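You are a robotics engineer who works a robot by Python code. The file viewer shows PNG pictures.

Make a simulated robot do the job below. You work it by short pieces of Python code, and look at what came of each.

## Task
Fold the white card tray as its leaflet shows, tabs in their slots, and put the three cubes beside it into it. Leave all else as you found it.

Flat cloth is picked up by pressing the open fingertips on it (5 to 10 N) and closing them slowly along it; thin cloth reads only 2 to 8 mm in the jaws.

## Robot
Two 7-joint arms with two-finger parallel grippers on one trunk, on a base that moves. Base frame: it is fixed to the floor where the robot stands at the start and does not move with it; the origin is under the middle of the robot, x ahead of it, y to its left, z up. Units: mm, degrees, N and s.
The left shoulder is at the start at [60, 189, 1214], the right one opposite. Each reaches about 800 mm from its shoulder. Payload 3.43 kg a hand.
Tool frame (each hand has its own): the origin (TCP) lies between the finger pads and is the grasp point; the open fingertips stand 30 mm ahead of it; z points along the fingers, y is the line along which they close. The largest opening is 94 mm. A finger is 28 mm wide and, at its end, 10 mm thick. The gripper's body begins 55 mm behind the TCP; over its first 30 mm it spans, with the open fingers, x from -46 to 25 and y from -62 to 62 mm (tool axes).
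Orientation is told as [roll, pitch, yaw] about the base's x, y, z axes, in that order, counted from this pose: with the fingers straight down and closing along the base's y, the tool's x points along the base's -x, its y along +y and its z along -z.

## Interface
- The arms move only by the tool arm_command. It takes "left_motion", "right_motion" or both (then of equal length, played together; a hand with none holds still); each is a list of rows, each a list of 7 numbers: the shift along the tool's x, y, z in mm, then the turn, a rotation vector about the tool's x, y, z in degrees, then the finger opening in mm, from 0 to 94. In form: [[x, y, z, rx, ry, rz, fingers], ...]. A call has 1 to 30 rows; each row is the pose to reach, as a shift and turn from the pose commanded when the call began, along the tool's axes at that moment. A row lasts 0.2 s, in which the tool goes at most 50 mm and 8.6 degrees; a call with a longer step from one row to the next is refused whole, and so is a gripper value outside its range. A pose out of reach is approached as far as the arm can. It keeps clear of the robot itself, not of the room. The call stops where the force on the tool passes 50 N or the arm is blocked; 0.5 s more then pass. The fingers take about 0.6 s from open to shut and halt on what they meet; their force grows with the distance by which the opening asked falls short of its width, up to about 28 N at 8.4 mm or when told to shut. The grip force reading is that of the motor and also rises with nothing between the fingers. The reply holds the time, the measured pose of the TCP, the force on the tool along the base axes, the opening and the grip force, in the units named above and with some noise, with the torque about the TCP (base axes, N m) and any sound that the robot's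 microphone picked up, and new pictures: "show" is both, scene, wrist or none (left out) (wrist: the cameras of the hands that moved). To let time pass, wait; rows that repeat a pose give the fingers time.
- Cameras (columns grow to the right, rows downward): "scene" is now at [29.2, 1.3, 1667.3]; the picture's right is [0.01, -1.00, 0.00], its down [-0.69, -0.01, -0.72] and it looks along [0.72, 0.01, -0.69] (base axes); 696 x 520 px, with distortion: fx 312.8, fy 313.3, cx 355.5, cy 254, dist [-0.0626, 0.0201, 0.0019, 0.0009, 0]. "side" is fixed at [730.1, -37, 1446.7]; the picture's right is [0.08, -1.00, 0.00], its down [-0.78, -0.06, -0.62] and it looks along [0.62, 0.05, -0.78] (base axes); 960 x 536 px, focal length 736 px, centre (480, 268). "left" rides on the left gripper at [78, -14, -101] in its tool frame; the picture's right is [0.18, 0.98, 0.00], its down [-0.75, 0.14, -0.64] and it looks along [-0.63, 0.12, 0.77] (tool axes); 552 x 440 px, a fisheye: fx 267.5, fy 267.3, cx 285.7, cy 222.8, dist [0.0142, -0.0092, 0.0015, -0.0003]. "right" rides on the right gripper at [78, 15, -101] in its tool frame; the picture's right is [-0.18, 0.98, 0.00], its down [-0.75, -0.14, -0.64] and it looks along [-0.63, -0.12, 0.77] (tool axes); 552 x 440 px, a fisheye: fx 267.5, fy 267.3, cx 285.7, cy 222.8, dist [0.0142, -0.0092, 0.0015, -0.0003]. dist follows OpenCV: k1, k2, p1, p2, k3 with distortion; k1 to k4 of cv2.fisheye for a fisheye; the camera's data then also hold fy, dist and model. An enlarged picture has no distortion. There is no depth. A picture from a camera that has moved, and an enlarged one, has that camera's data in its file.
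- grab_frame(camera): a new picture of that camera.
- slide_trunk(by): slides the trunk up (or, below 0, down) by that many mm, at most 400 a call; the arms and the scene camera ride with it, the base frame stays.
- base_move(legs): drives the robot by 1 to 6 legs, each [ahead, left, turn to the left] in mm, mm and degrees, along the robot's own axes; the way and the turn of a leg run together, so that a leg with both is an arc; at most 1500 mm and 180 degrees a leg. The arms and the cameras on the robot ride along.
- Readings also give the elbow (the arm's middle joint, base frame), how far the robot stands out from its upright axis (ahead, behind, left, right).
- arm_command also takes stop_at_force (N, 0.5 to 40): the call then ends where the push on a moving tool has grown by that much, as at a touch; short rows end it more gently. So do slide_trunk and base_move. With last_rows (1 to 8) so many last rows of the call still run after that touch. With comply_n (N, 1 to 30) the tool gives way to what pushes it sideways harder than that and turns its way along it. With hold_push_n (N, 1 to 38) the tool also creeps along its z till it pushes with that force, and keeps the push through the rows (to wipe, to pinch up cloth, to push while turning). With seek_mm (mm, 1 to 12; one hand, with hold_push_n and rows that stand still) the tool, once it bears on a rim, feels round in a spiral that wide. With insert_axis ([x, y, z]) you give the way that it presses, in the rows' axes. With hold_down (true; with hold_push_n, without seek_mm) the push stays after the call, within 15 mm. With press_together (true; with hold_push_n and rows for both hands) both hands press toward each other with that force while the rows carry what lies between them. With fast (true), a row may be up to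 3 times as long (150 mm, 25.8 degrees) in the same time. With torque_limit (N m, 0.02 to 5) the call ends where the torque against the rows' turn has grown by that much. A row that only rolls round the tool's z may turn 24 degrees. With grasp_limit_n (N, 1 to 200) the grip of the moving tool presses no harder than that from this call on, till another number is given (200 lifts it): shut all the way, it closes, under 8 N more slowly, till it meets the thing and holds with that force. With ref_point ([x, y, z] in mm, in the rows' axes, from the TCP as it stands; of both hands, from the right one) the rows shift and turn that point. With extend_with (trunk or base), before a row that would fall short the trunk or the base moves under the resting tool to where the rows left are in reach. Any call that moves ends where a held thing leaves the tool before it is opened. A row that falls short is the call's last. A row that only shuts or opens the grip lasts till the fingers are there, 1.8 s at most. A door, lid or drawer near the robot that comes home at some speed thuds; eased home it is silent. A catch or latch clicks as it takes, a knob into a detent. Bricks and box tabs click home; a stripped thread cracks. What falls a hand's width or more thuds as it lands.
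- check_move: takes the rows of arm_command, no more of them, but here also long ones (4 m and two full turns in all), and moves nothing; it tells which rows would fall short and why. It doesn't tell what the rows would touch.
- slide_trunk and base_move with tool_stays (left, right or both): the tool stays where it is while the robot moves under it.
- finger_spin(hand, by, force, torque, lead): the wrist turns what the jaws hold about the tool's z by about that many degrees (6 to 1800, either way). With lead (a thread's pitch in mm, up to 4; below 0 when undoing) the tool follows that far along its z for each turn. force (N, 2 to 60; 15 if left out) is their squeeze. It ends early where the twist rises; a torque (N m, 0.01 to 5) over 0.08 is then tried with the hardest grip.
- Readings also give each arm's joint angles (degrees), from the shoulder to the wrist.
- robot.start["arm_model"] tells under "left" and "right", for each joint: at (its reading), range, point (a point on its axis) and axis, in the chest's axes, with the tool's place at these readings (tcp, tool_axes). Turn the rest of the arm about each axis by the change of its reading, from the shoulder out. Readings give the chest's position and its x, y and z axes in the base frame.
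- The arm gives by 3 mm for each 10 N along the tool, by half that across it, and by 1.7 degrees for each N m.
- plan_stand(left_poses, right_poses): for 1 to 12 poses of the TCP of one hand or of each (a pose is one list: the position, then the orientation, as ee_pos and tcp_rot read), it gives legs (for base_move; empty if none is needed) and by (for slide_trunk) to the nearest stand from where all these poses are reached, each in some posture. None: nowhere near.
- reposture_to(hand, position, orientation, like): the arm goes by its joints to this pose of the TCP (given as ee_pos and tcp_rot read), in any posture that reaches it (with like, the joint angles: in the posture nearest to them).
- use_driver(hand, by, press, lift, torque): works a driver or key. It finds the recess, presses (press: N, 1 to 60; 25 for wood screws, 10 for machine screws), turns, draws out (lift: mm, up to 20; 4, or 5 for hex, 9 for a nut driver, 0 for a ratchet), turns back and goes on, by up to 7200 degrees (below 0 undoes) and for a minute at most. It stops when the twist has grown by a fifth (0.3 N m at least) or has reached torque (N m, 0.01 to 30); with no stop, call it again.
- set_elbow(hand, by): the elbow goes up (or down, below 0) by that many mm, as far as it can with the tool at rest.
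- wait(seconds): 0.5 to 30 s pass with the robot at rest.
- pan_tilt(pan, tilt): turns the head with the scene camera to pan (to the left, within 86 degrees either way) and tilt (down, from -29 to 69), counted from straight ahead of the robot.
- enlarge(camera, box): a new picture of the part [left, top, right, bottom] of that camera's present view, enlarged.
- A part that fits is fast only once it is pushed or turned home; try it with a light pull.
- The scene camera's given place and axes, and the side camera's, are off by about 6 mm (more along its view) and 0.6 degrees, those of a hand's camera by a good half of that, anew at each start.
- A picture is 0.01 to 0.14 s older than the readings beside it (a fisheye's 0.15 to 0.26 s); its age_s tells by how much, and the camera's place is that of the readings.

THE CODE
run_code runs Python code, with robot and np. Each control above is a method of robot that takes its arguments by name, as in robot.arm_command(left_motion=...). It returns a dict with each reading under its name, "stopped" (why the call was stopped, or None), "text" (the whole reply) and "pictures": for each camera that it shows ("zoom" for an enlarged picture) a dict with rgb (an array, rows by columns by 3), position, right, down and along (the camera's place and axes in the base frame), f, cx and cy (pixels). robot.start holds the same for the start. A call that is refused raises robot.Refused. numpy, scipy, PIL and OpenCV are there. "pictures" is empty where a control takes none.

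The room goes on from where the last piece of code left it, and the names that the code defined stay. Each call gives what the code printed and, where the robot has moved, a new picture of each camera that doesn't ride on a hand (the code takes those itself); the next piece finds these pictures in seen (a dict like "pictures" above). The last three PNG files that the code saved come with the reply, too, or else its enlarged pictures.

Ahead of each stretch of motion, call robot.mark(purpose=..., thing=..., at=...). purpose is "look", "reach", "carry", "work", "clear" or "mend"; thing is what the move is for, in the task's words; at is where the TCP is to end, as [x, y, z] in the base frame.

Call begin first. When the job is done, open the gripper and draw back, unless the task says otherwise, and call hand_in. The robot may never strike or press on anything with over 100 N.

Request:
begin()

```text
The code runs in /workdir/runs/start0.
time_s: 0.0
left_ee_pos: [418.1, 163.7, 1042.2]
left_tcp_rot: [-0.1, 0.0, 0.0]
left_wrist_force: [-0.2, 0.3, -0.4]
left_torque: [-0.03, 0.02, 0.01]
left_grip_width: 94.1
left_grasp_force: 0.1
left_joint angles: [-4.0, 21.9, 17.8, 109.1, 0.0, 31.2, 4.0]
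left_elbow: [246.7, 177.4, 1462.1]
right_ee_pos: [414.5, -139.1, 990.7]
right_tcp_rot: [0.0, 0.2, 0.0]
right_wrist_force: [-0.5, -0.8, -1.2]
right_torque: [-0.03, 0.0, -0.02]
right_grip_width: 93.9
right_grasp_force: 0.2
right_joint angles: [-8.1, 27.9, 21.5, 106.9, 0.0, 23.6, 8.1]
right_elbow: [274.4, -159.7, 1429.9]
trunk travel left (down, up): [-786.0, 204.0]
robot x, y, heading: [2.0, -3.2, 0.2]
stands out: [464.0, 230.0, 259.0, 263.0]
chest position: [2.6, 0.2, 1214.8]
chest axes: [[1.0, 0.0, -0.0017], [0.0, 1.0, -0.0001], [0.0017, 0.0001, 1.0]]
head pan, tilt: [0.7, 43.9]
at 0 s; pictures: scene, side
```

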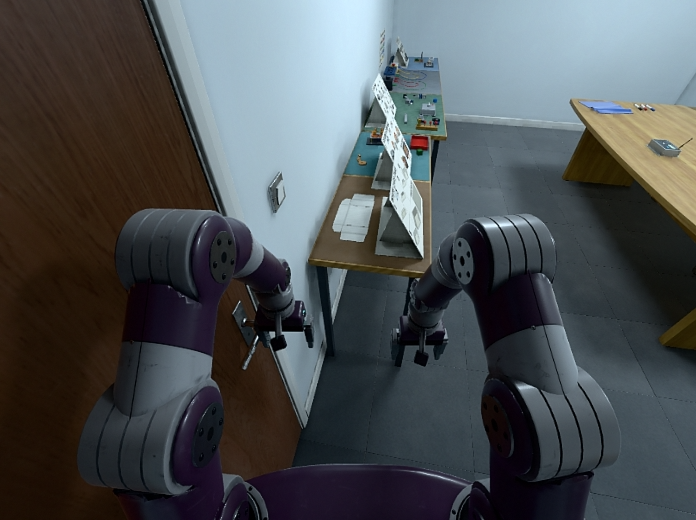

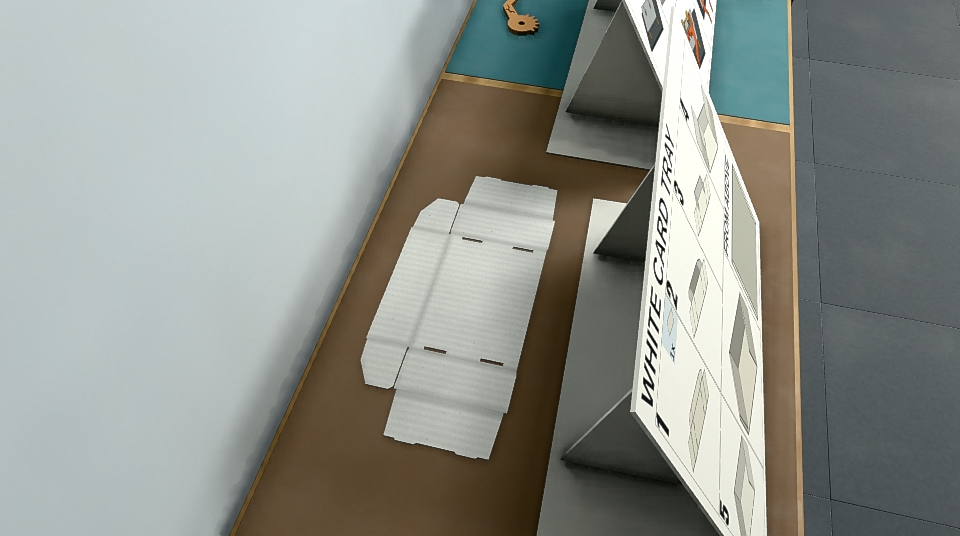

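```python
from PIL import Image
print(robot.start.keys())
for k,v in robot.start['pictures'].items():
    print(k,{a:b for a,b in v.items() if a!='rgb'})
r=robot.enlarge(camera='scene',box=[290,130,450,290])
Image.fromarray(r['pictures']['zoom']['rgb']).save('a.png')
r=robot.enlarge(camera='side',box=[330,150,610,480])
Image.fromarray(r['pictures']['zoom']['rgb']).save('b.png')
r=robot.enlarge(camera='side',box=[560,60,860,536])
Image.fromarray(r['pictures']['zoom']['rgb']).save('c.png')
print(r['text'])
print(robot.start['arm_model'])
```

```text
dict_keys(['stopped', 'text', 'time_s', 'left_ee_pos', 'left_tcp_rot', 'left_wrist_force', 'left_torque', 'left_grip_width', 'left_grasp_force', 'left_joint angles', 'left_elbow', 'right_ee_pos', 'right_tcp_rot', 'right_wrist_force', 'right_torque', 'right_grip_width', 'right_grasp_force', 'right_joint angles', 'right_elbow', 'trunk travel left (down, up)', 'robot x, y, heading', 'stands out', 'chest position', 'chest axes', 'head pan, tilt', 'pictures', 'arm_model'])
scene {'position': array([2.9200e+01, 1.3000e+00, 1.6673e+03]), 'right': array([ 1.260e-02, -9.999e-01,  1.000e-04]), 'down': array([-0.694 , -0.0088, -0.7199]), 'along': array([ 0.7199,  0.009 , -0.6941]), 'f': 312.8, 'cx': 355.5, 'cy': 254.0, 'fy': 313.3, 'dist': array([-0.0626,  0.0201,  0.0019,  0.0009,  0.    ]), 'model': 'radial', 'age_s': 0.107}
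right {'position': array([ 340.5, -123.2, 1092.7]), 'right': array([ 0.1837,  0.983 , -0.0021]), 'down': array([ 0.7551, -0.1397,  0.6406]), 'along': array([ 0.6295, -0.1193, -0.7678]), 'f': 267.5, 'cx': 285.7, 'cy': 222.8, 'fy': 267.3, 'dist': array([ 0.0142, -0.0092,  0.0015, -0.0003]), 'model': 'fisheye', 'age_s': 0.204}
left {'position': array([ 340.2,  149.7, 1143.8]), 'right': array([-1.849e-01,  9.827e-01, -1.000e-04]), 'down': array([0.7542, 0.1419, 0.6412]), 'along': array([ 0.6301,  0.1185, -0.7673]), 'f': 267.5, 'cx': 285.7, 'cy': 222.8, 'fy': 267.3, 'dist': array([ 0.0142, -0.0092,  0.0015, -0.0003]), 'model': 'fisheye', 'age_s': 0.23}
side {'position': array([ 730.1,  -37. , 1446.7]), 'right': array([ 0.0779, -0.997 ,  0.    ]), 'down': array([-0.7813, -0.061 , -0.6212]), 'along': array([ 0.6193,  0.0484, -0.7837]), 'f': 736.3, 'cx': 480.0, 'cy': 268.0, 'age_s': 0.08}
1.13 times; it has an f, cx and cy of its own
{'left': {'at': [-4.04, 21.9, 17.8, 109.09, -0.01, 31.18, 4.05], 'range': [[-129.0, 129.0], [-18.0, 155.0], [-26.0, 95.0], [2.0, 147.0], [-164.0, 164.0], [-115.0, 55.0], [-172.0, 172.0]], 'point': [[58.1, 188.7, -99.5], [57.9, 188.7, 0.5], [116.7, 184.5, 147.9], [244.3, 175.5, 248.1], [318.7, 170.2, 192.2], [414.1, 163.5, 35.1], [414.2, 163.5, -34.9]], 'axis': [[-0.0017, -0.0001, 1.0], [0.0705, 0.9975, 0.0002], [0.0705, 0.9975, 0.0002], [0.0705, 0.9975, 0.0002], [-0.5183, 0.0365, 0.8544], [0.0706, 0.9975, 0.0003], [-0.0022, -0.0001, 1.0]], 'slides': [False, False, False, False, False, False, False], 'tcp': [414.5, 163.6, -169.9], 'tool_axes': [[-1.0, 0.0001, -0.0022], [0.0001, 1.0, 0.0001], [0.0022, 0.0001, -1.0]]}, 'right': {'at': [-8.1, 27.95, 21.5, 106.94, -0.02, 23.57, 8.11], 'range': [[-129.0, 129.0], [-18.0, 155.0], [-26.0, 95.0], [2.0, 147.0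], [-164.0, 164.0], [-115.0, 55.0], [-172.0, 172.0]], 'point': [[58.1, -188.9, -99.5], [57.9, -188.9, 0.5], [131.3, -178.5, 140.9], [273.0, -158.3, 218.0], [338.9, -148.9, 152.7], [412.1, -138.6, -15.7], [412.2, -138.6, -85.7]], 'axis': [[0.0017, 0.0001, -1.0], [-0.1408, 0.99, -0.0002], [-0.1408, 0.99, -0.0002], [-0.1408, 0.99, -0.0002], [0.3981, 0.0565, -0.9156], [-0.1411, 0.99, -0.0003], [0.0024, 0.0, -1.0]], 'slides': [False, False, False, False, False, False, False], 'tcp': [412.6, -138.5, -220.7], 'tool_axes': [[-1.0, -0.0001, -0.0024], [-0.0001, 1.0, 0.0], [0.0024, 0.0, -1.0]]}}
at 0 s; pictures: a.png, b.png, c.png
```

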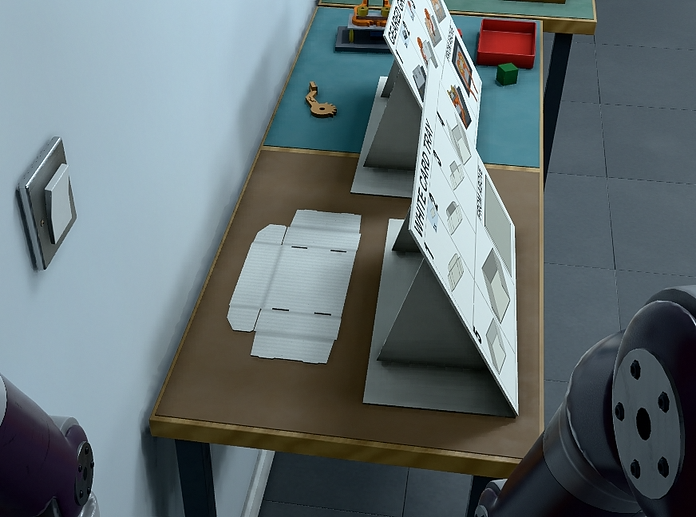

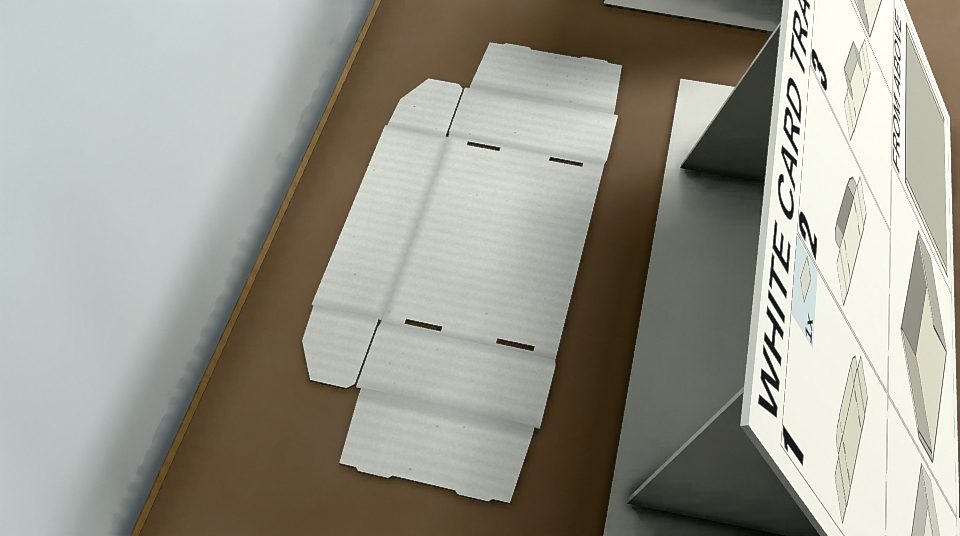

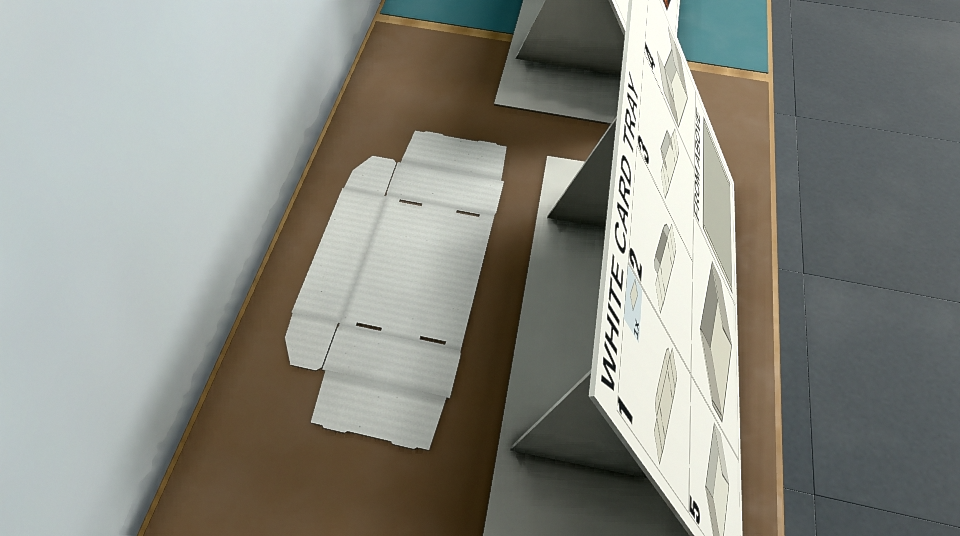

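```python
import cv2, numpy as np
from scipy.spatial.transform import Rotation as Rot
def ray(p,u,v):
    K=np.array([[p['f'],0,p['cx']],[0,p.get('fy',p['f']),p['cy']],[0,0,1.]])
    pt=np.array([[[u,v]]],float)
    if p.get('model')=='fisheye':
        n=cv2.fisheye.undistortPoints(pt,K,np.array(p['dist'],float))[0,0]
    elif 'dist' in p and p['dist'] is not None:
        n=cv2.undistortPoints(pt,K,np.array(p['dist'],float))[0,0]
    else:
        n=[(u-p['cx'])/p['f'],(v-p['cy'])/p['f']]
    d=n[0]*np.array(p['right'])+n[1]*np.array(p['down'])+np.array(p['along'])
    return np.array(p['position'],float),d/np.linalg.norm(d)
def onz(p,u,v,z):
    o,d=ray(p,u,v); return o+d*(z-o[2])/d[2]
def tri(*obs):
    A=np.zeros((3,3));b=np.zeros(3);rs=[]
    for p,u,v in obs:
        o,d=ray(p,u,v);M=np.eye(3)-np.outer(d,d);A+=M;b+=M@o;rs.append((o,M))
    x=np.linalg.solve(A,b)
    return x,[round(float(np.linalg.norm(M@(x-o))),1) for o,M in rs]
def proj(p,X):
    X=np.atleast_2d(np.array(X,float))-np.array(p['position'])
    c=np.stack([X@np.array(p['right']),X@np.array(p['down']),X@np.array(p['along'])],1)
    K=np.array([[p['f'],0,p['cx']],[0,p.get('fy',p['f']),p['cy']],[0,0,1.]])
    if p.get('model')=='fisheye':
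        return cv2.fisheye.projectPoints(c[None],np.zeros(3),np.zeros(3),K,np.array(p['dist'],float))[0][0]
    D=np.array(p['dist'],float) if 'dist' in p and p['dist'] is not None else np.zeros(5)
    return cv2.projectPoints(c,np.zeros(3),np.zeros(3),K,D)[0][:,0]
def save(p,n): Image.fromarray(p['rgb']).save(n)
def zoom(cam,box,n=None):
    p=robot.enlarge(camera=cam,box=box)['pictures']['zoom']
    if n: save(p,n)
    return p
def grab(cam,n=None):
    p=robot.grab_frame(camera=cam)['pictures'][cam]
    if n: save(p,n)
    return p
np.set_printoptions(precision=1,suppress=True)
zs=zoom('scene',[290,130,450,290]); zd=zoom('side',[330,150,610,480])
for a,b in [((251,355),(340,463)),((327,364),(511,502)),((361,215),(621,66)),((297,210),(490,43))]:
    print(tri((zs,*a),(zd,*b)))
grab('left','a.png');grab('right','b.png')
zoom('scene',[340,30,460,190],'c.png')
```

```text
(array([1042.6,   81.9,  777.5]), [0.4, 0.4])
(array([1026.2,  -21.8,  776.7]), [0.8, 0.8])
(array([1407.2,  -81.4,  761.2]), [2.6, 2.6])
(array([1435.7,   24.4,  750.9]), [1.2, 1.2])
at 0 s; pictures: a.png, b.png, c.png
```

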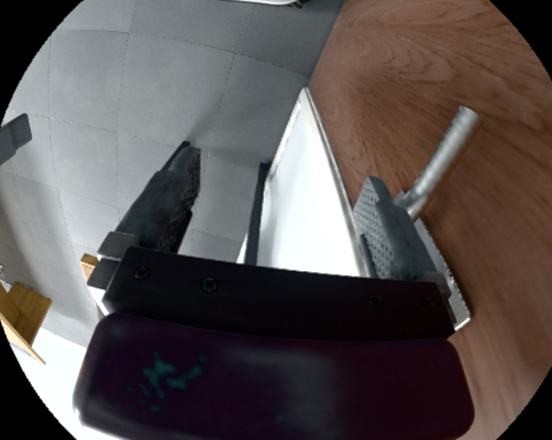

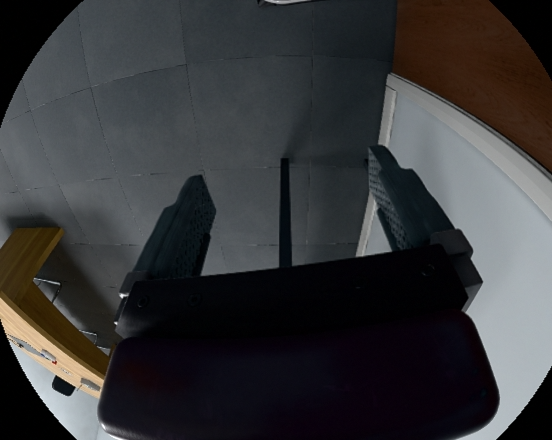

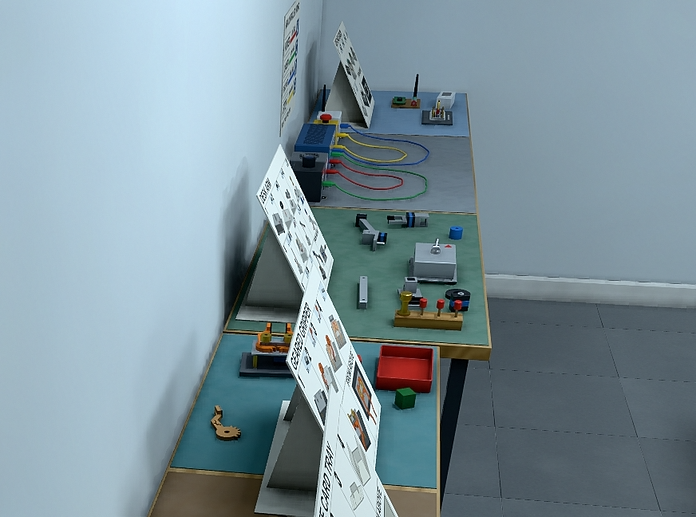

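```python
S=robot.start['pictures']['side']; C=robot.start['pictures']['scene']
# common points
for n,a,b in [('stand base far-left',(389,219),(593,199)),('2nd stand near-left',(351,192),(547,152)),('brown far-left',(261,150),(441,79)),('leaflet top near',(409,229),(632,412)),('leaflet bottom far',(516,222),(759,222))]:
    print(n,tri((zs,*a),(S,*b)))
for Z in (760,775):
  print('Z',Z)
  for n,a in [('near-left',(150,419)),('near right-ish',(520,462)),('far-left',(261,150)),('far-right',(541,170)),('right',(543,400)),('stand nl',(363,403)),('stand nr',(518,416)),('stand fl',(389,219)),('card1',(251,355)),('card2',(327,364)),('card3',(361,215)),('card4',(297,210))]:
    print(n,onz(zs,*a,Z))
  for n,a in [('card1',(340,463)),('card2',(511,502)),('card3',(621,66)),('card4',(490,43)),('floor nl',(380,319)),('floor nr',(556,357)),('floor fl',(448,136)),('floor fr',(606,161)),('back n',(313,303)),('back f',(385,125))]:
    print('side',n,onz(zd,*a,Z))
for a in [(300,430),(322,350),(330,355),(470,125),(580,130),(660,343),(562,180),(630,186)]:
    print(a,onz(C,*a,0))
zoom('side',[600,0,800,150],'a.png')
zoom('side',[520,400,760,536],'b.png')
zoom('scene',[380,150,440,210],'c.png')
```

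```text
stand base far-left (array([1392.6, -126.7,  764. ]), [3.4, 3.4])
2nd stand near-left (array([1487.7,  -67.4,  753.6]), [2.7, 2.7])
brown far-left (array([1665.1,   96. ,  730.6]), [1.1, 1.1])
leaflet top near (array([ 940.5, -107.7, 1051.3]), [3.3, 3.3])
leaflet bottom far (array([1333.6, -316.2,  800.5]), [3.0, 3.0])
Z 760
near-left [936.1 206.9 760. ]
near right-ish [ 867.  -258.1  760. ]
far-left [1612.9   92.1  760. ]
far-right [1551.7 -393.6  760. ]
right [ 977.8 -304.3  760. ]
stand nl [969.2 -68.  760. ]
stand nr [ 947.6 -267.3  760. ]
stand fl [1397.9 -123.8  760. ]
card1 [1062.3   83.   760. ]
card2 [1045.1  -21.4  760. ]
card3 [1408.9  -78.9  760. ]
card4 [1422.2   25.3  760. ]
side card1 [1050.9   85.4  760. ]
side card2 [1033.6  -22.3  760. ]
side card3 [1408.3  -84.1  760. ]
side card4 [1426.1   22.4  760. ]
side floor nl [1157.2   75.1  760. ]
side floor nr [1137.   -44.8  760. ]
side floor fl [1323.8   46.2  760. ]
side floor fr [1308.4  -74.2  760. ]
side back n [1166.4  122.5  760. ]
side back f [1331.2   95.5  760. ]
Z 775
near-left [921.1 203.5 775. ]
near right-ish [ 853.1 -253.8  775. ]
far-left [1586.7   90.6  775. ]
far-right [1526.6 -387.1  775. ]
right [ 962.2 -299.3  775. ]
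stand nl [953.6 -66.9 775. ]
stand nr [ 932.4 -262.8  775. ]
stand fl [1375.3 -121.7  775. ]
card1 [1045.3   81.7  775. ]
card2 [1028.3  -21.1  775. ]
card3 [1386.1  -77.6  775. ]
card4 [1399.2   24.9  775. ]
side card1 [1043.9   82.7  775. ]
side card2 [1026.9  -22.6  775. ]
side card3 [1393.5  -83.   775. ]
side card4 [1410.9   21.1  775. ]
side floor nl [1147.9   72.7  775. ]
side floor nr [1128.1  -44.6  775. ]
side floor fl [1310.8   44.4  775. ]
side floor fr [1295.7  -73.4  775. ]
side back n [1156.9  119.   775. ]
side back f [1318.    92.6  775. ]
(300, 430) [513.5 280.3   0. ]
(322, 350) [948.4 209.    0. ]
(330, 355) [917.4 159.9   0. ]
(470, 125) [ 4356.2 -1531.5     0. ]
(580, 130) [ 4283.2 -3060.      0. ]
(660, 343) [ 1001.9 -1854.9     0. ]
(562, 180) [ 2915. -2142.     0.]
(630, 186) [ 2825.9 -2832.5     0. ]
at 0 s; pictures: a.png, b.png, c.png
```

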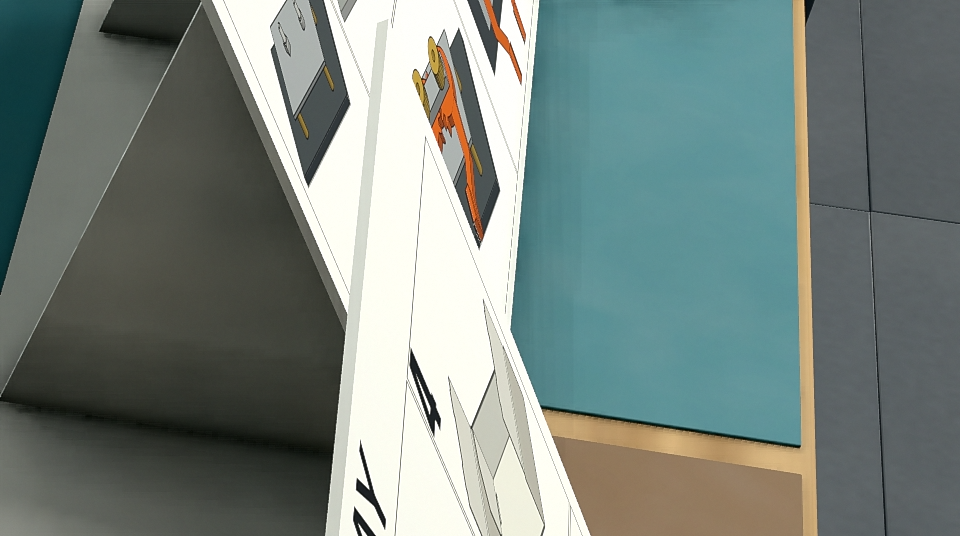

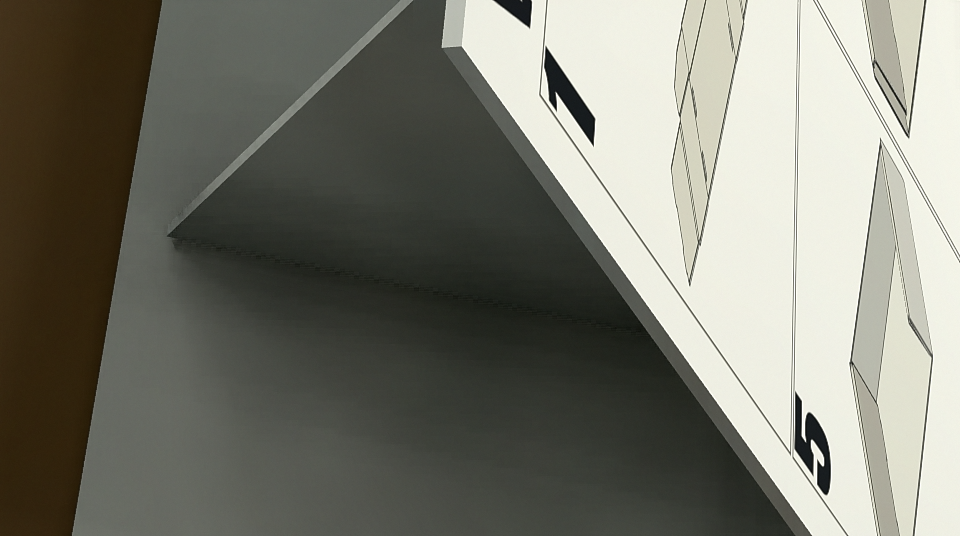

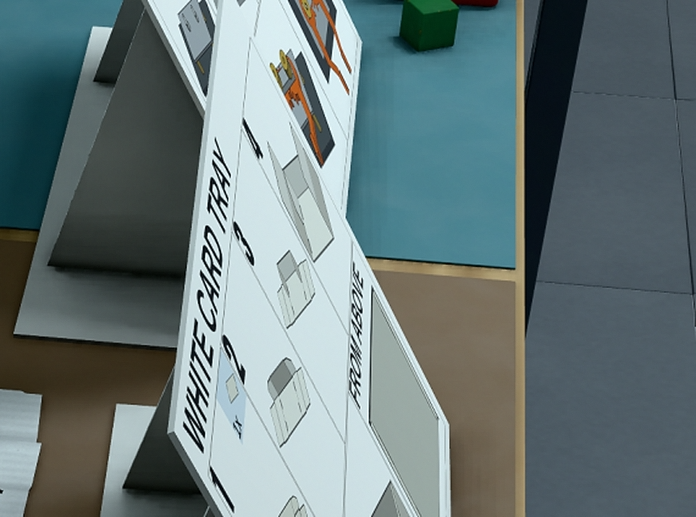

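```python
# leaflet plane
zA=zoom('scene',[375,135,445,265],'c.png')
u=np.array([1397.9-969.2,-123.8+68,0]);u/=np.linalg.norm(u);print(u, np.degrees(np.arctan2(u[1],u[0])))
P0=onz(zs,518,414,770); P1=tri((zs,410,229),(S,636,411))[0]; print(P0,P1)
w=P1-P0; w-=u*(w@u); H=np.linalg.norm(w); w/=H; print(H,w)
def rectify(cam,O,ex,ey,W,Hh,sc,boxes):
    xs,ys=np.meshgrid(np.arange(int(W*sc))/sc,np.arange(int(Hh*sc))/sc)
    X=O+xs.reshape(-1,1)*ex+ys.reshape(-1,1)*ey
    out=np.zeros(xs.shape+(3,),np.uint8)
    for b in boxes:
        p=zoom(cam,b) if not isinstance(b,dict) else b
        Y=X-p['position']; z=Y@p['along']
        uu=(p['f']*(Y@p['right'])/z+p['cx']).reshape(xs.shape).astype(np.float32); vv=(p.get('fy',p['f'])*(Y@p['down'])/z+p['cy']).reshape(xs.shape).astype(np.float32)
        h,wd=p['rgb'].shape[:2]
        m=(uu>1)&(uu<wd-2)&(vv>1)&(vv<h-2)
        im=cv2.remap(p['rgb'],uu,vv,cv2.INTER_CUBIC)
        out[m]=im[m]
    return out
boxes=[[620,y,790,y+95] for y in range(20,445,70)]+[[620,441,790,536]]
im=rectify('side',P0+w*(H+20)-u*20,u,-w,490,H+50,3,boxes)
Image.fromarray(im).save('a.png')
```

```text
[ 1.  -0.1  0. ] -7.415980536523119
[ 941.1 -264.8  770. ] [ 941.5 -109.5 1050.8]
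320.2712657786538 [0.1 0.5 0.9]
at 0 s; pictures: c.png, a.png
```

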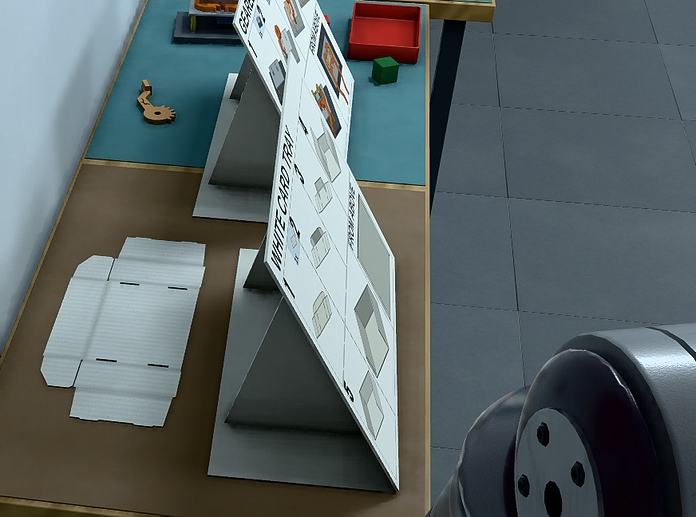

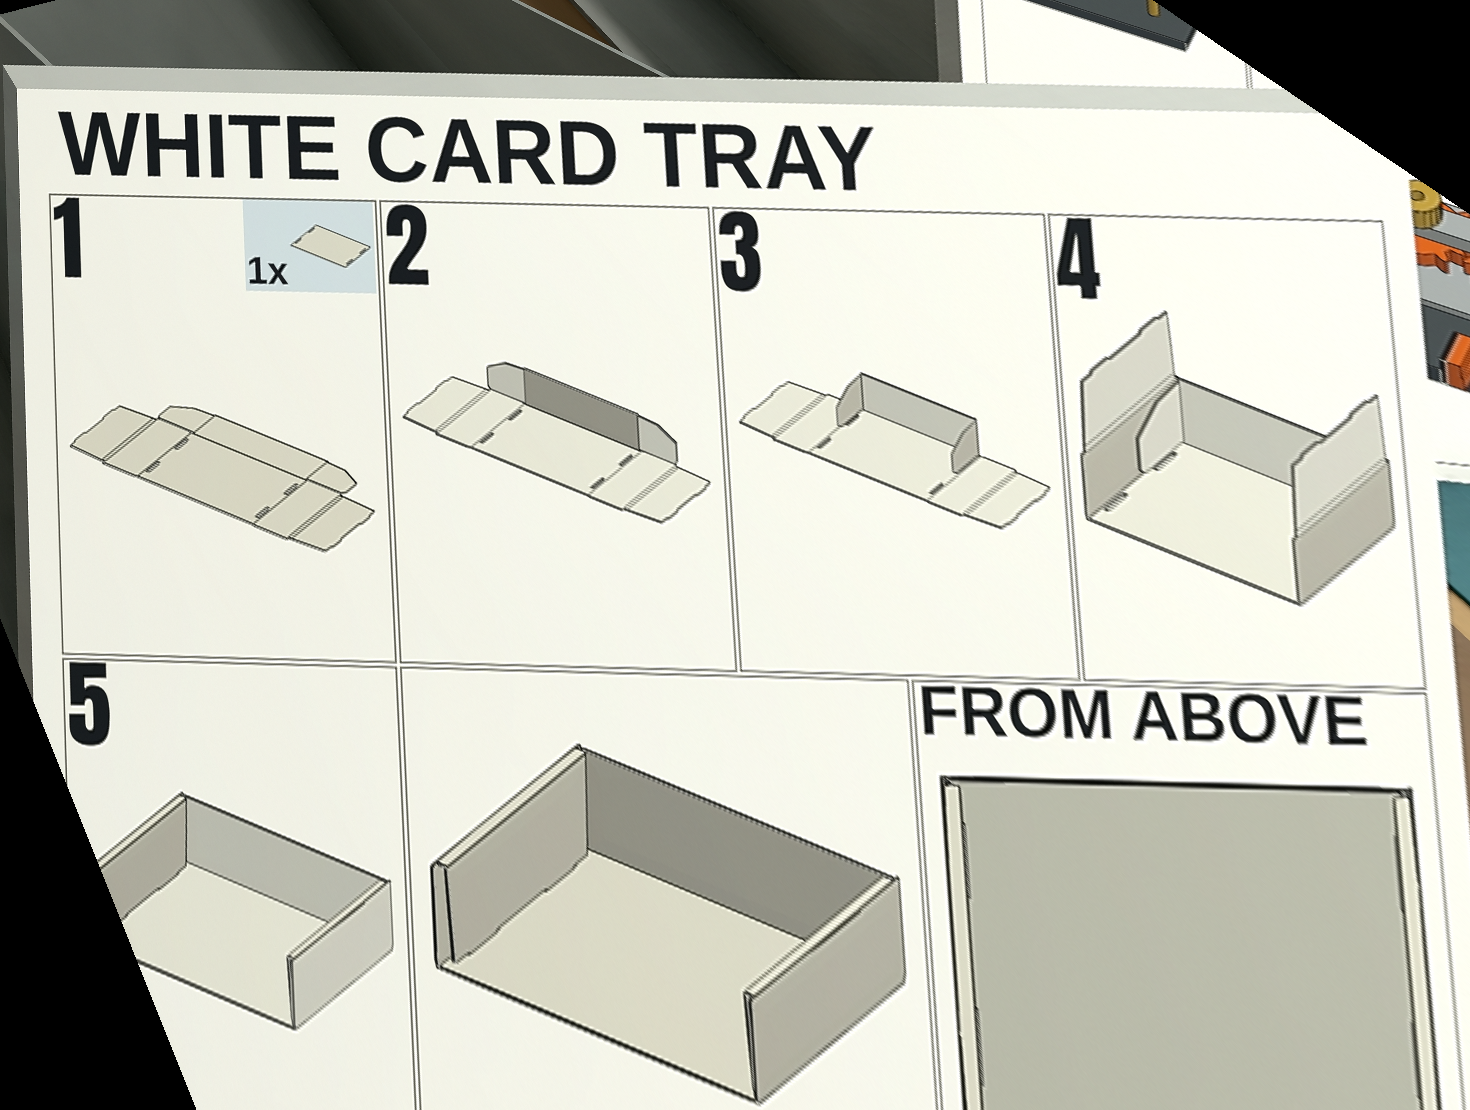

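```python
z1=zoom('side',[350,335,530,465],'a.png')
z2=zoom('side',[400,170,570,265],'b.png')
z3=zoom('scene',[326,188,386,248],'c.png')
```

```text
at 0 s; pictures: a.png, b.png, c.png
```

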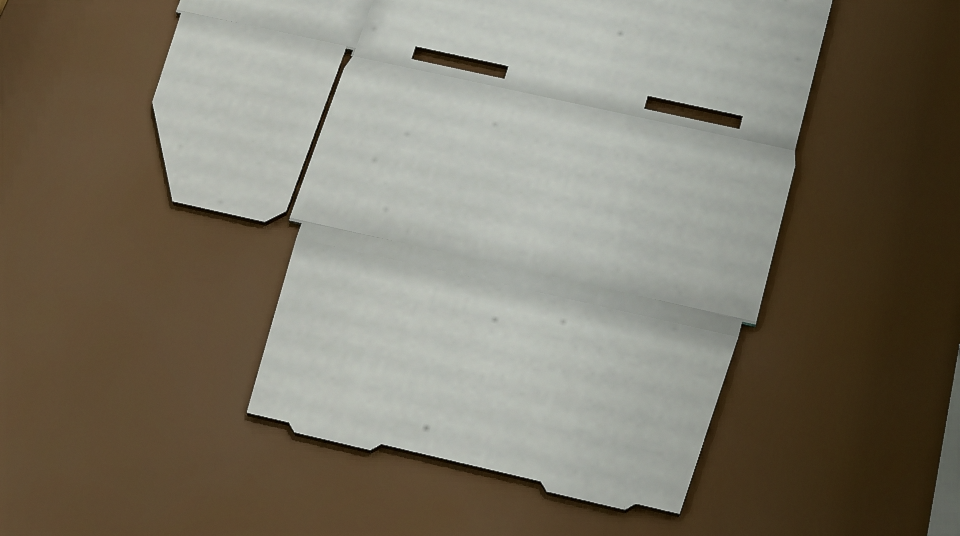

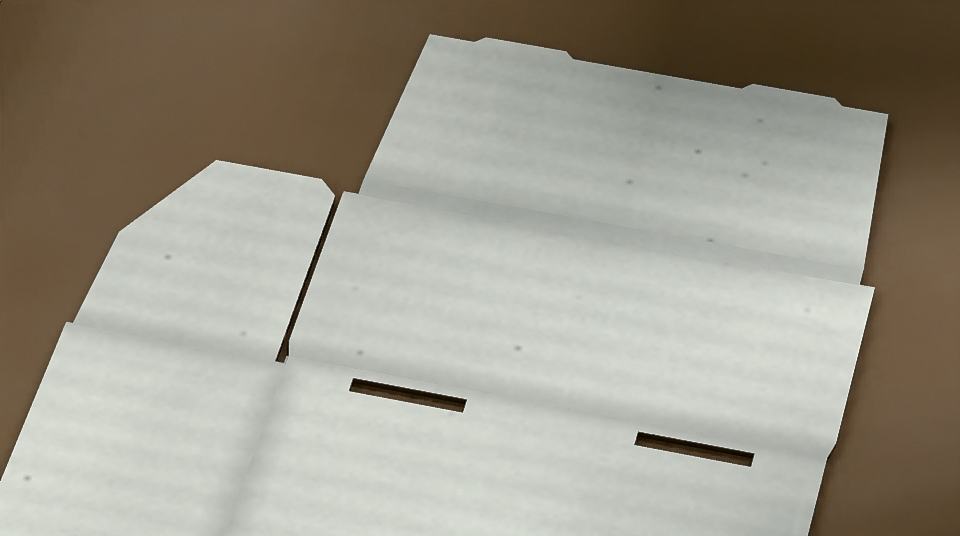

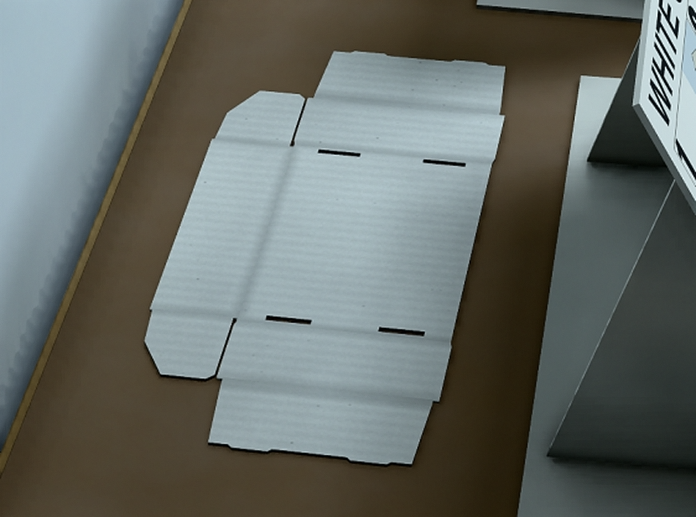

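```python
Z=762
pts1={'floor nr':(795,150),'floor nl':(352,56),'wall nr':(756,323),'wall nl':(290,219),'strip nr':(741,323),'strip nl':(300,224),'flap nr':(680,513),'flap nl':(247,411),'slot1a':(416,47),'slot1b':(508,66),'slot1c':(412,59),'slot2a':(648,96),'slot2b':(742,116),'slot2d':(740,129),'ear root in':(346,48),'ear root out':(181,13),'back n':(177,12),'ear1':(153,102),'ear2':(173,201),'ear3':(264,221),'ear4':(286,211),'tab1':(289,422),'tab1b':(294,431),'tab1c':(370,449),'tab1d':(381,444)}
pts2={'floor fr':(828,458),'floor fl':(288,357),'wall fr':(874,288),'wall fl':(344,192),'strip fr':(861,284),'strip fl':(359,193),'flap fr':(888,114),'flap fl':(430,35),'slot3a':(353,379),'slot3b':(467,400),'slot4a':(638,432),'slot4b':(754,454),'slot4d':(751,466),'ear root in':(276,360),'ear root out':(73,323),'back f':(66,322),'ear1':(119,232),'ear2':(216,160),'ear3':(322,179),'ear4':(334,195)}
a=onz(z1,*pts1['floor nr'],Z);b=onz(z2,*pts2['floor fr'],Z)
eu=(b-a)/np.linalg.norm(b-a);ev=np.array([-eu[1],eu[0],0]);O=(a+b)/2
print(O,np.degrees(np.arctan2(eu[1],eu[0])))
print('cam',(z1['position']-O)@eu,(z1['position']-O)@ev)
for p,pts in((z1,pts1),(z2,pts2)):
    for k,v in pts.items():
        X=onz(p,*v,Z)-O; print(k,round(X@eu,1),round(X@ev,1))
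for n,a in [('table l',(232,534)),('table l',(440,78)),('mat l',(238,534)),('table r',(804,534)),('table r',(793,130)),('stand',(537,534)),('stand',(593,199)),('stand2',(547,152))]:
    X=onz(S,*a,760)-O; print(n,round(X@eu,1),round(X@ev,1))
for n,a in [('near-left',(150,419)),('near right-ish',(520,462)),('stand nl',(363,403)),('stand nr',(518,416))]:
    X=onz(zs,*a,760)-O; print(n,round(X@eu,1),round(X@ev,1))
X=P1-O;print('leaflet top',X@eu,X@ev)
for a in [(305,425),(322,365),(302,430),(292,465)]:
    X=onz(C,*a,0)-O; print('wall foot',round(X@eu,1),round(X@ev,1))
zoom('scene',[220,240,440,470],'a.png')
```

```text
[1218.5  -58.7  762. ] -9.573730350917456
cam -485.2542482594914 -59.80784672650421
floor nr -86.0 -0.0
floor nl -86.5 119.9
wall nr -136.6 -1.1
wall nl -136.9 120.6
strip nr -137.5 2.5
strip nl -137.7 117.6
flap nr -189.8 5.5
flap nl -189.9 114.2
slot1a -79.7 104.3
slot1b -79.4 79.0
slot1c -83.5 104.2
slot2a -79.4 40.9
slot2b -79.4 15.6
slot2d -83.3 15.2
ear root in -84.5 122.2
ear root out -84.7 168.3
back n -84.6 169.5
ear1 -112.6 166.2
ear2 -139.2 151.2
ear3 -139.1 126.8
ear4 -135.0 122.3
tab1 -190.2 103.3
tab1b -192.1 101.4
tab1c -192.1 82.1
tab1d -190.2 79.9
floor fr 86.0 0.0
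floor fl 85.5 119.8
wall fr 136.6 -0.7
wall fl 136.2 120.7
strip fr 137.0 2.3
strip fl 136.8 117.4
flap fr 190.2 5.9
flap fl 189.6 114.2
slot3a 82.9 104.4
slot3b 83.0 78.9
slot4a 83.2 41.0
slot4b 83.2 15.6
slot4d 79.8 15.6
ear root in 84.1 122.2
ear root out 83.6 168.4
back f 83.5 169.9
ear1 112.1 166.5
ear2 138.8 151.5
ear3 138.9 126.6
ear4 134.8 122.7
table l -317.5 218.7
table l 380.1 218.3
mat l -316.2 213.3
table r -189.1 -294.7
table r 387.7 -292.4
stand -249.1 -55.1
stand 187.8 -41.2
stand2 260.2 32.7
near-left -322.7 214.9
near right-ish -313.5 -255.1
stand nl -244.3 -50.6
stand nr -232.5 -250.7
leaflet top -264.71633314539673 -96.1162066435989
wall foot -724.8 199.4
wall foot -401.4 195.6
wall foot -749.8 207.4
wall foot -902.4 209.1
at 0 s; pictures: a.png
```

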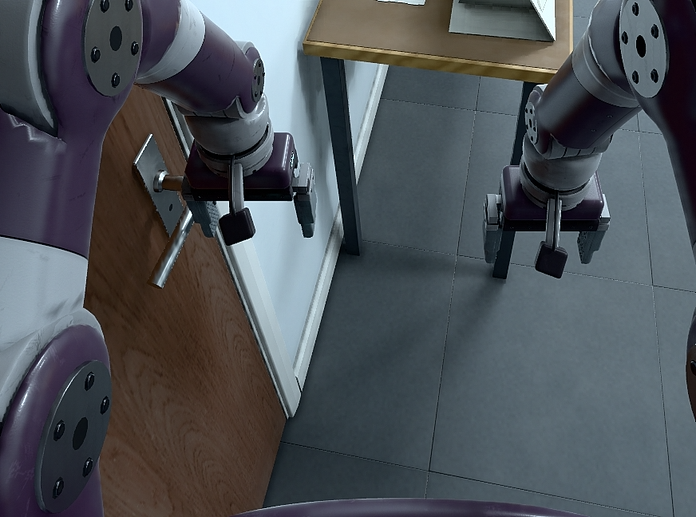

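```python
ez=np.array([0,0,1.])
im1=rectify('side',O+eu*900+ev*260,-ev,-eu,620,1280,0.8,[[0,0,960,536]])
im2=rectify('scene',O+eu*900+ev*260,-ev,-eu,620,1280,0.8,[[290,170,450,290],[335,120,445,200]])
Image.fromarray(np.hstack([im1,im2])).save('a.png')
zoom('scene',[560,80,696,182],'b.png')
zoom('scene',[355,115,440,178],'c.png')
```

```text
at 0 s; pictures: a.png, b.png, c.png
```

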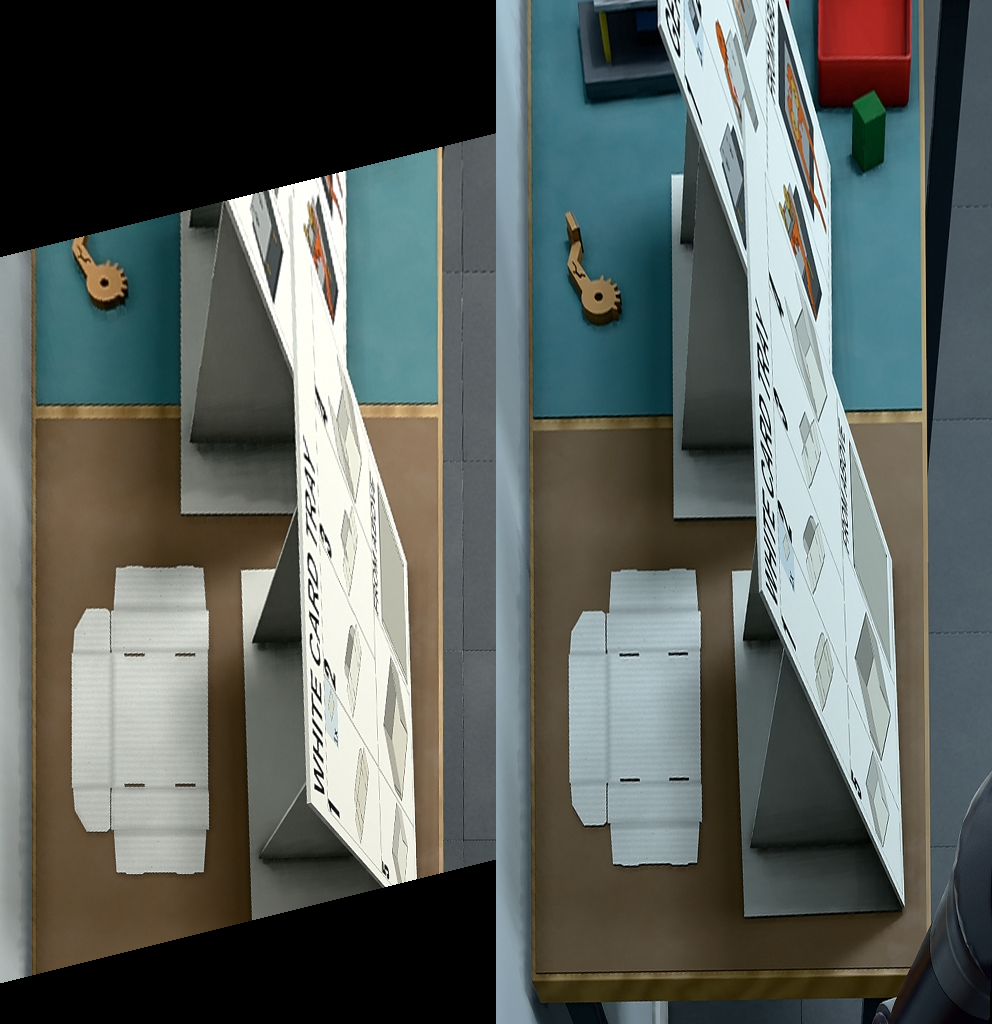

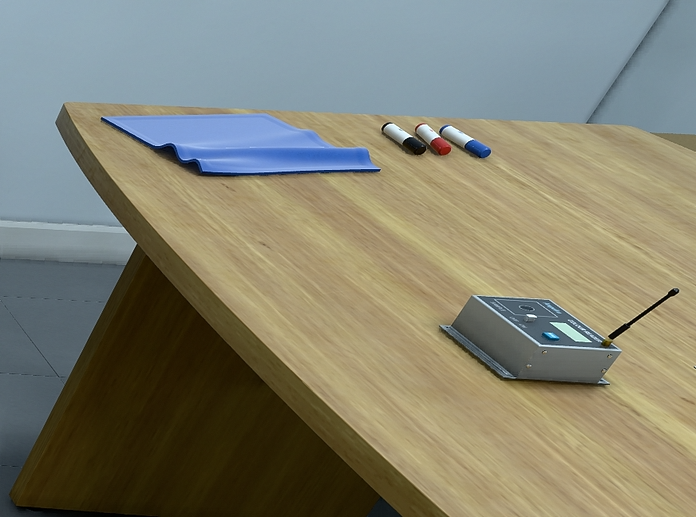

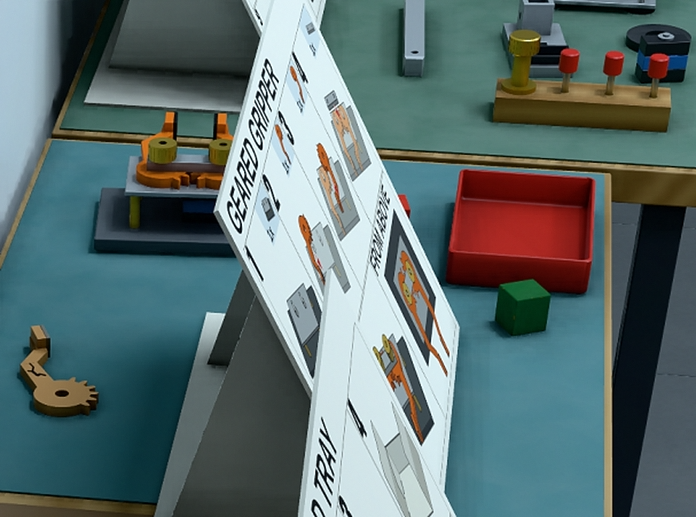

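```python
zoom('right',[120,130,460,300],'a.png')
zoom('scene',[385,305,455,372],'b.png')
zoom('left',[0,90,80,180],'c.png')
```

```text
at 0 s; pictures: a.png, b.png, c.png
```

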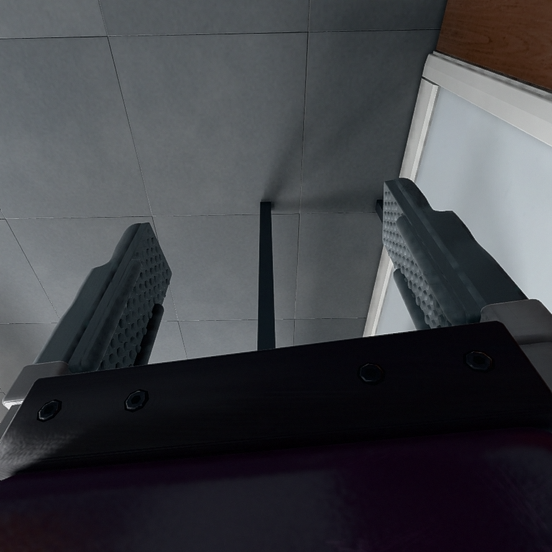

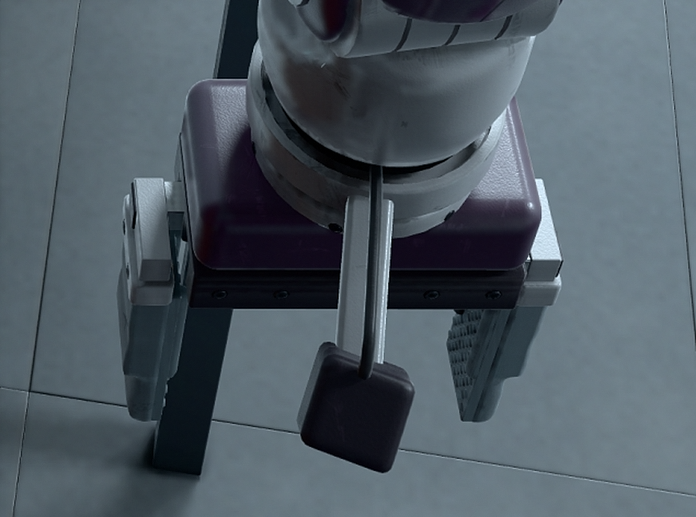

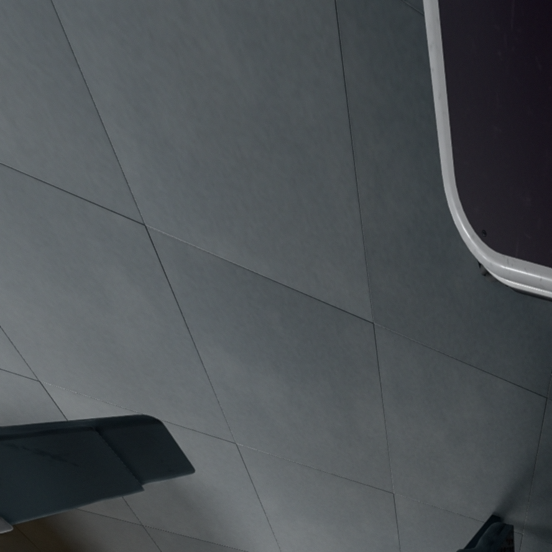

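```python
def arc_leg(d,th):
    t=np.radians(th)
    if abs(t)<1e-6: return [float(d[0]),float(d[1]),0.]
    M=np.array([[np.sin(t),-(1-np.cos(t))],[1-np.cos(t),np.sin(t)]])/t
    v=np.linalg.solve(M,d[:2]); return [float(v[0]),float(v[1]),float(th)]
def W(u,v,z=0): return np.array([O[0],O[1],0])+eu*u+ev*v+ez*z
def UV(X): X=np.array(X,float); return np.array([(X-O)@eu,(X-O)@ev,X[2]])
robot.mark(purpose='reach',thing='white card tray',at=W(150,-220,1140).tolist())
r=robot.slide_trunk(by=150)
print(r['text'])
tgt=W(20,-640)[:2]
l1=[480,-560,0]
p1=np.array([2+480+2,-3.2-560+1.7])
r=robot.base_move(legs=[l1,arc_leg(tgt-p1,80.2)])
print(r['text'])
```

```text
time_s: 2.4
left_ee_pos: [418.7, 163.9, 1191.6]
left_tcp_rot: [-0.1, 0.1, 0.0]
left_wrist_force: [-0.2, -0.4, 0.5]
left_torque: [-0.02, -0.03, -0.01]
left_grip_width: 94.1
left_grasp_force: 0.1
left_joint angles: [-4.0, 21.7, 18.2, 108.9, 0.0, 31.3, 4.0]
left_elbow: [247.4, 174.0, 1609.5]
right_ee_pos: [417.0, -138.3, 1140.8]
right_tcp_rot: [0.0, 0.2, 0.0]
right_wrist_force: [0.2, 0.1, 0.4]
right_torque: [-0.03, 0.02, -0.03]
right_grip_width: 93.9
right_grasp_force: 0.0
right_joint angles: [-8.1, 28.5, 20.5, 107.5, 0.0, 23.6, 8.1]
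right_elbow: [275.3, -157.3, 1581.9]
trunk travel left (down, up): [-936.0, 54.0]
robot x, y, heading: [2.0, -3.2, 0.2]
stands out: [465.0, 230.0, 259.0, 263.0]
chest position: [2.5, 1.1, 1363.5]
chest axes: [[1.0, 0.0, -0.002], [0.0, 1.0, -0.0001], [0.002, 0.0001, 1.0]]
head pan, tilt: [0.7, 43.9]
time_s: 10.4
left_ee_pos: [1022.8, -249.3, 1191.9]
left_tcp_rot: [0.1, 0.3, 81.2]
left_wrist_force: [0.2, -0.5, -0.1]
left_torque: [0.0, 0.01, -0.03]
left_grip_width: 94.1
left_grasp_force: 0.0
left_joint angles: [-4.0, 21.7, 18.1, 108.8, 0.0, 31.4, 4.0]
left_elbow: [985.0, -415.2, 1611.0]
right_ee_pos: [1320.0, -297.9, 1141.0]
right_tcp_rot: [0.0, 0.3, 81.1]
right_wrist_force: [-0.9, -0.3, -0.3]
right_torque: [-0.01, -0.02, 0.0]
right_grip_width: 93.9
right_grasp_force: 0.2
right_joint angles: [-8.1, 28.4, 20.5, 107.5, 0.0, 23.5, 8.1]
right_elbow: [1319.1, -440.1, 1584.2]
trunk travel left (down, up): [-936.0, 54.0]
robot x, y, heading: [1121.8, -685.1, 81.4]
stands out: [465.0, 247.0, 259.0, 263.0]
chest position: [1120.1, -684.7, 1363.1]
chest axes: [[0.1524, 0.9883, -0.0022], [-0.9883, 0.1524, 0.0002], [0.0005, 0.0021, 1.0]]
head pan, tilt: [0.7, 43.9]
cut short: leg 2
at 10 s; pictures: scene, side
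```

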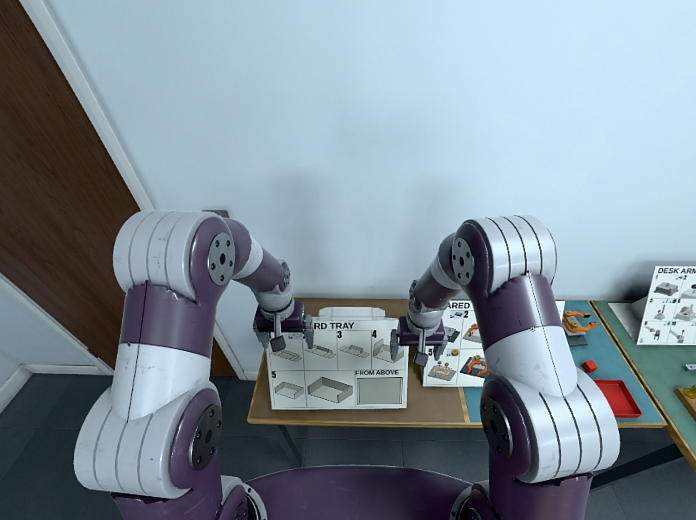

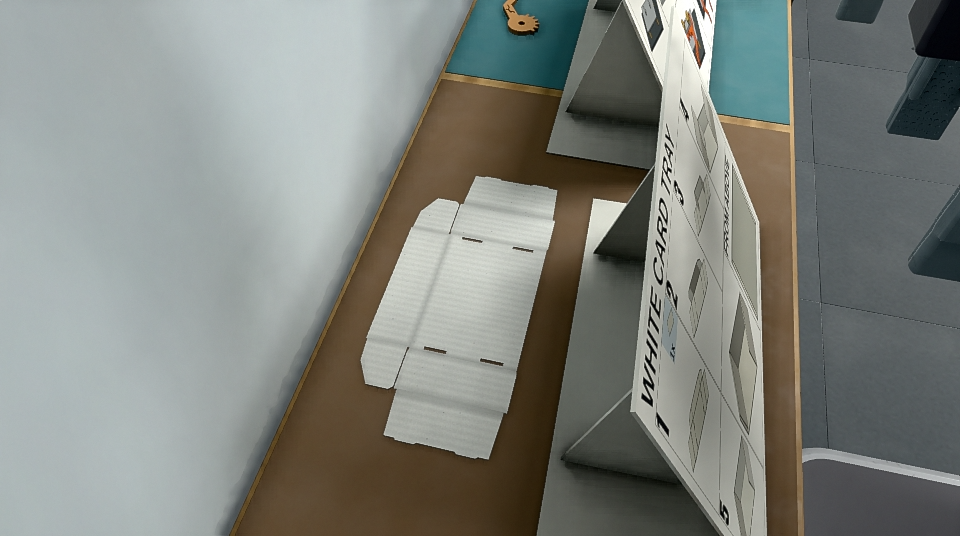

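```python
print(r['stopped'], UV([1121.8,-685.1,0]))
zq=zoom('scene',[330,285,490,435],'a.png')
gr=grab('right','b.png')
gl=grab('left','c.png')
```

```text
None [   8.8 -633.7    0. ]
at 10 s; pictures: a.png, b.png, c.png
```

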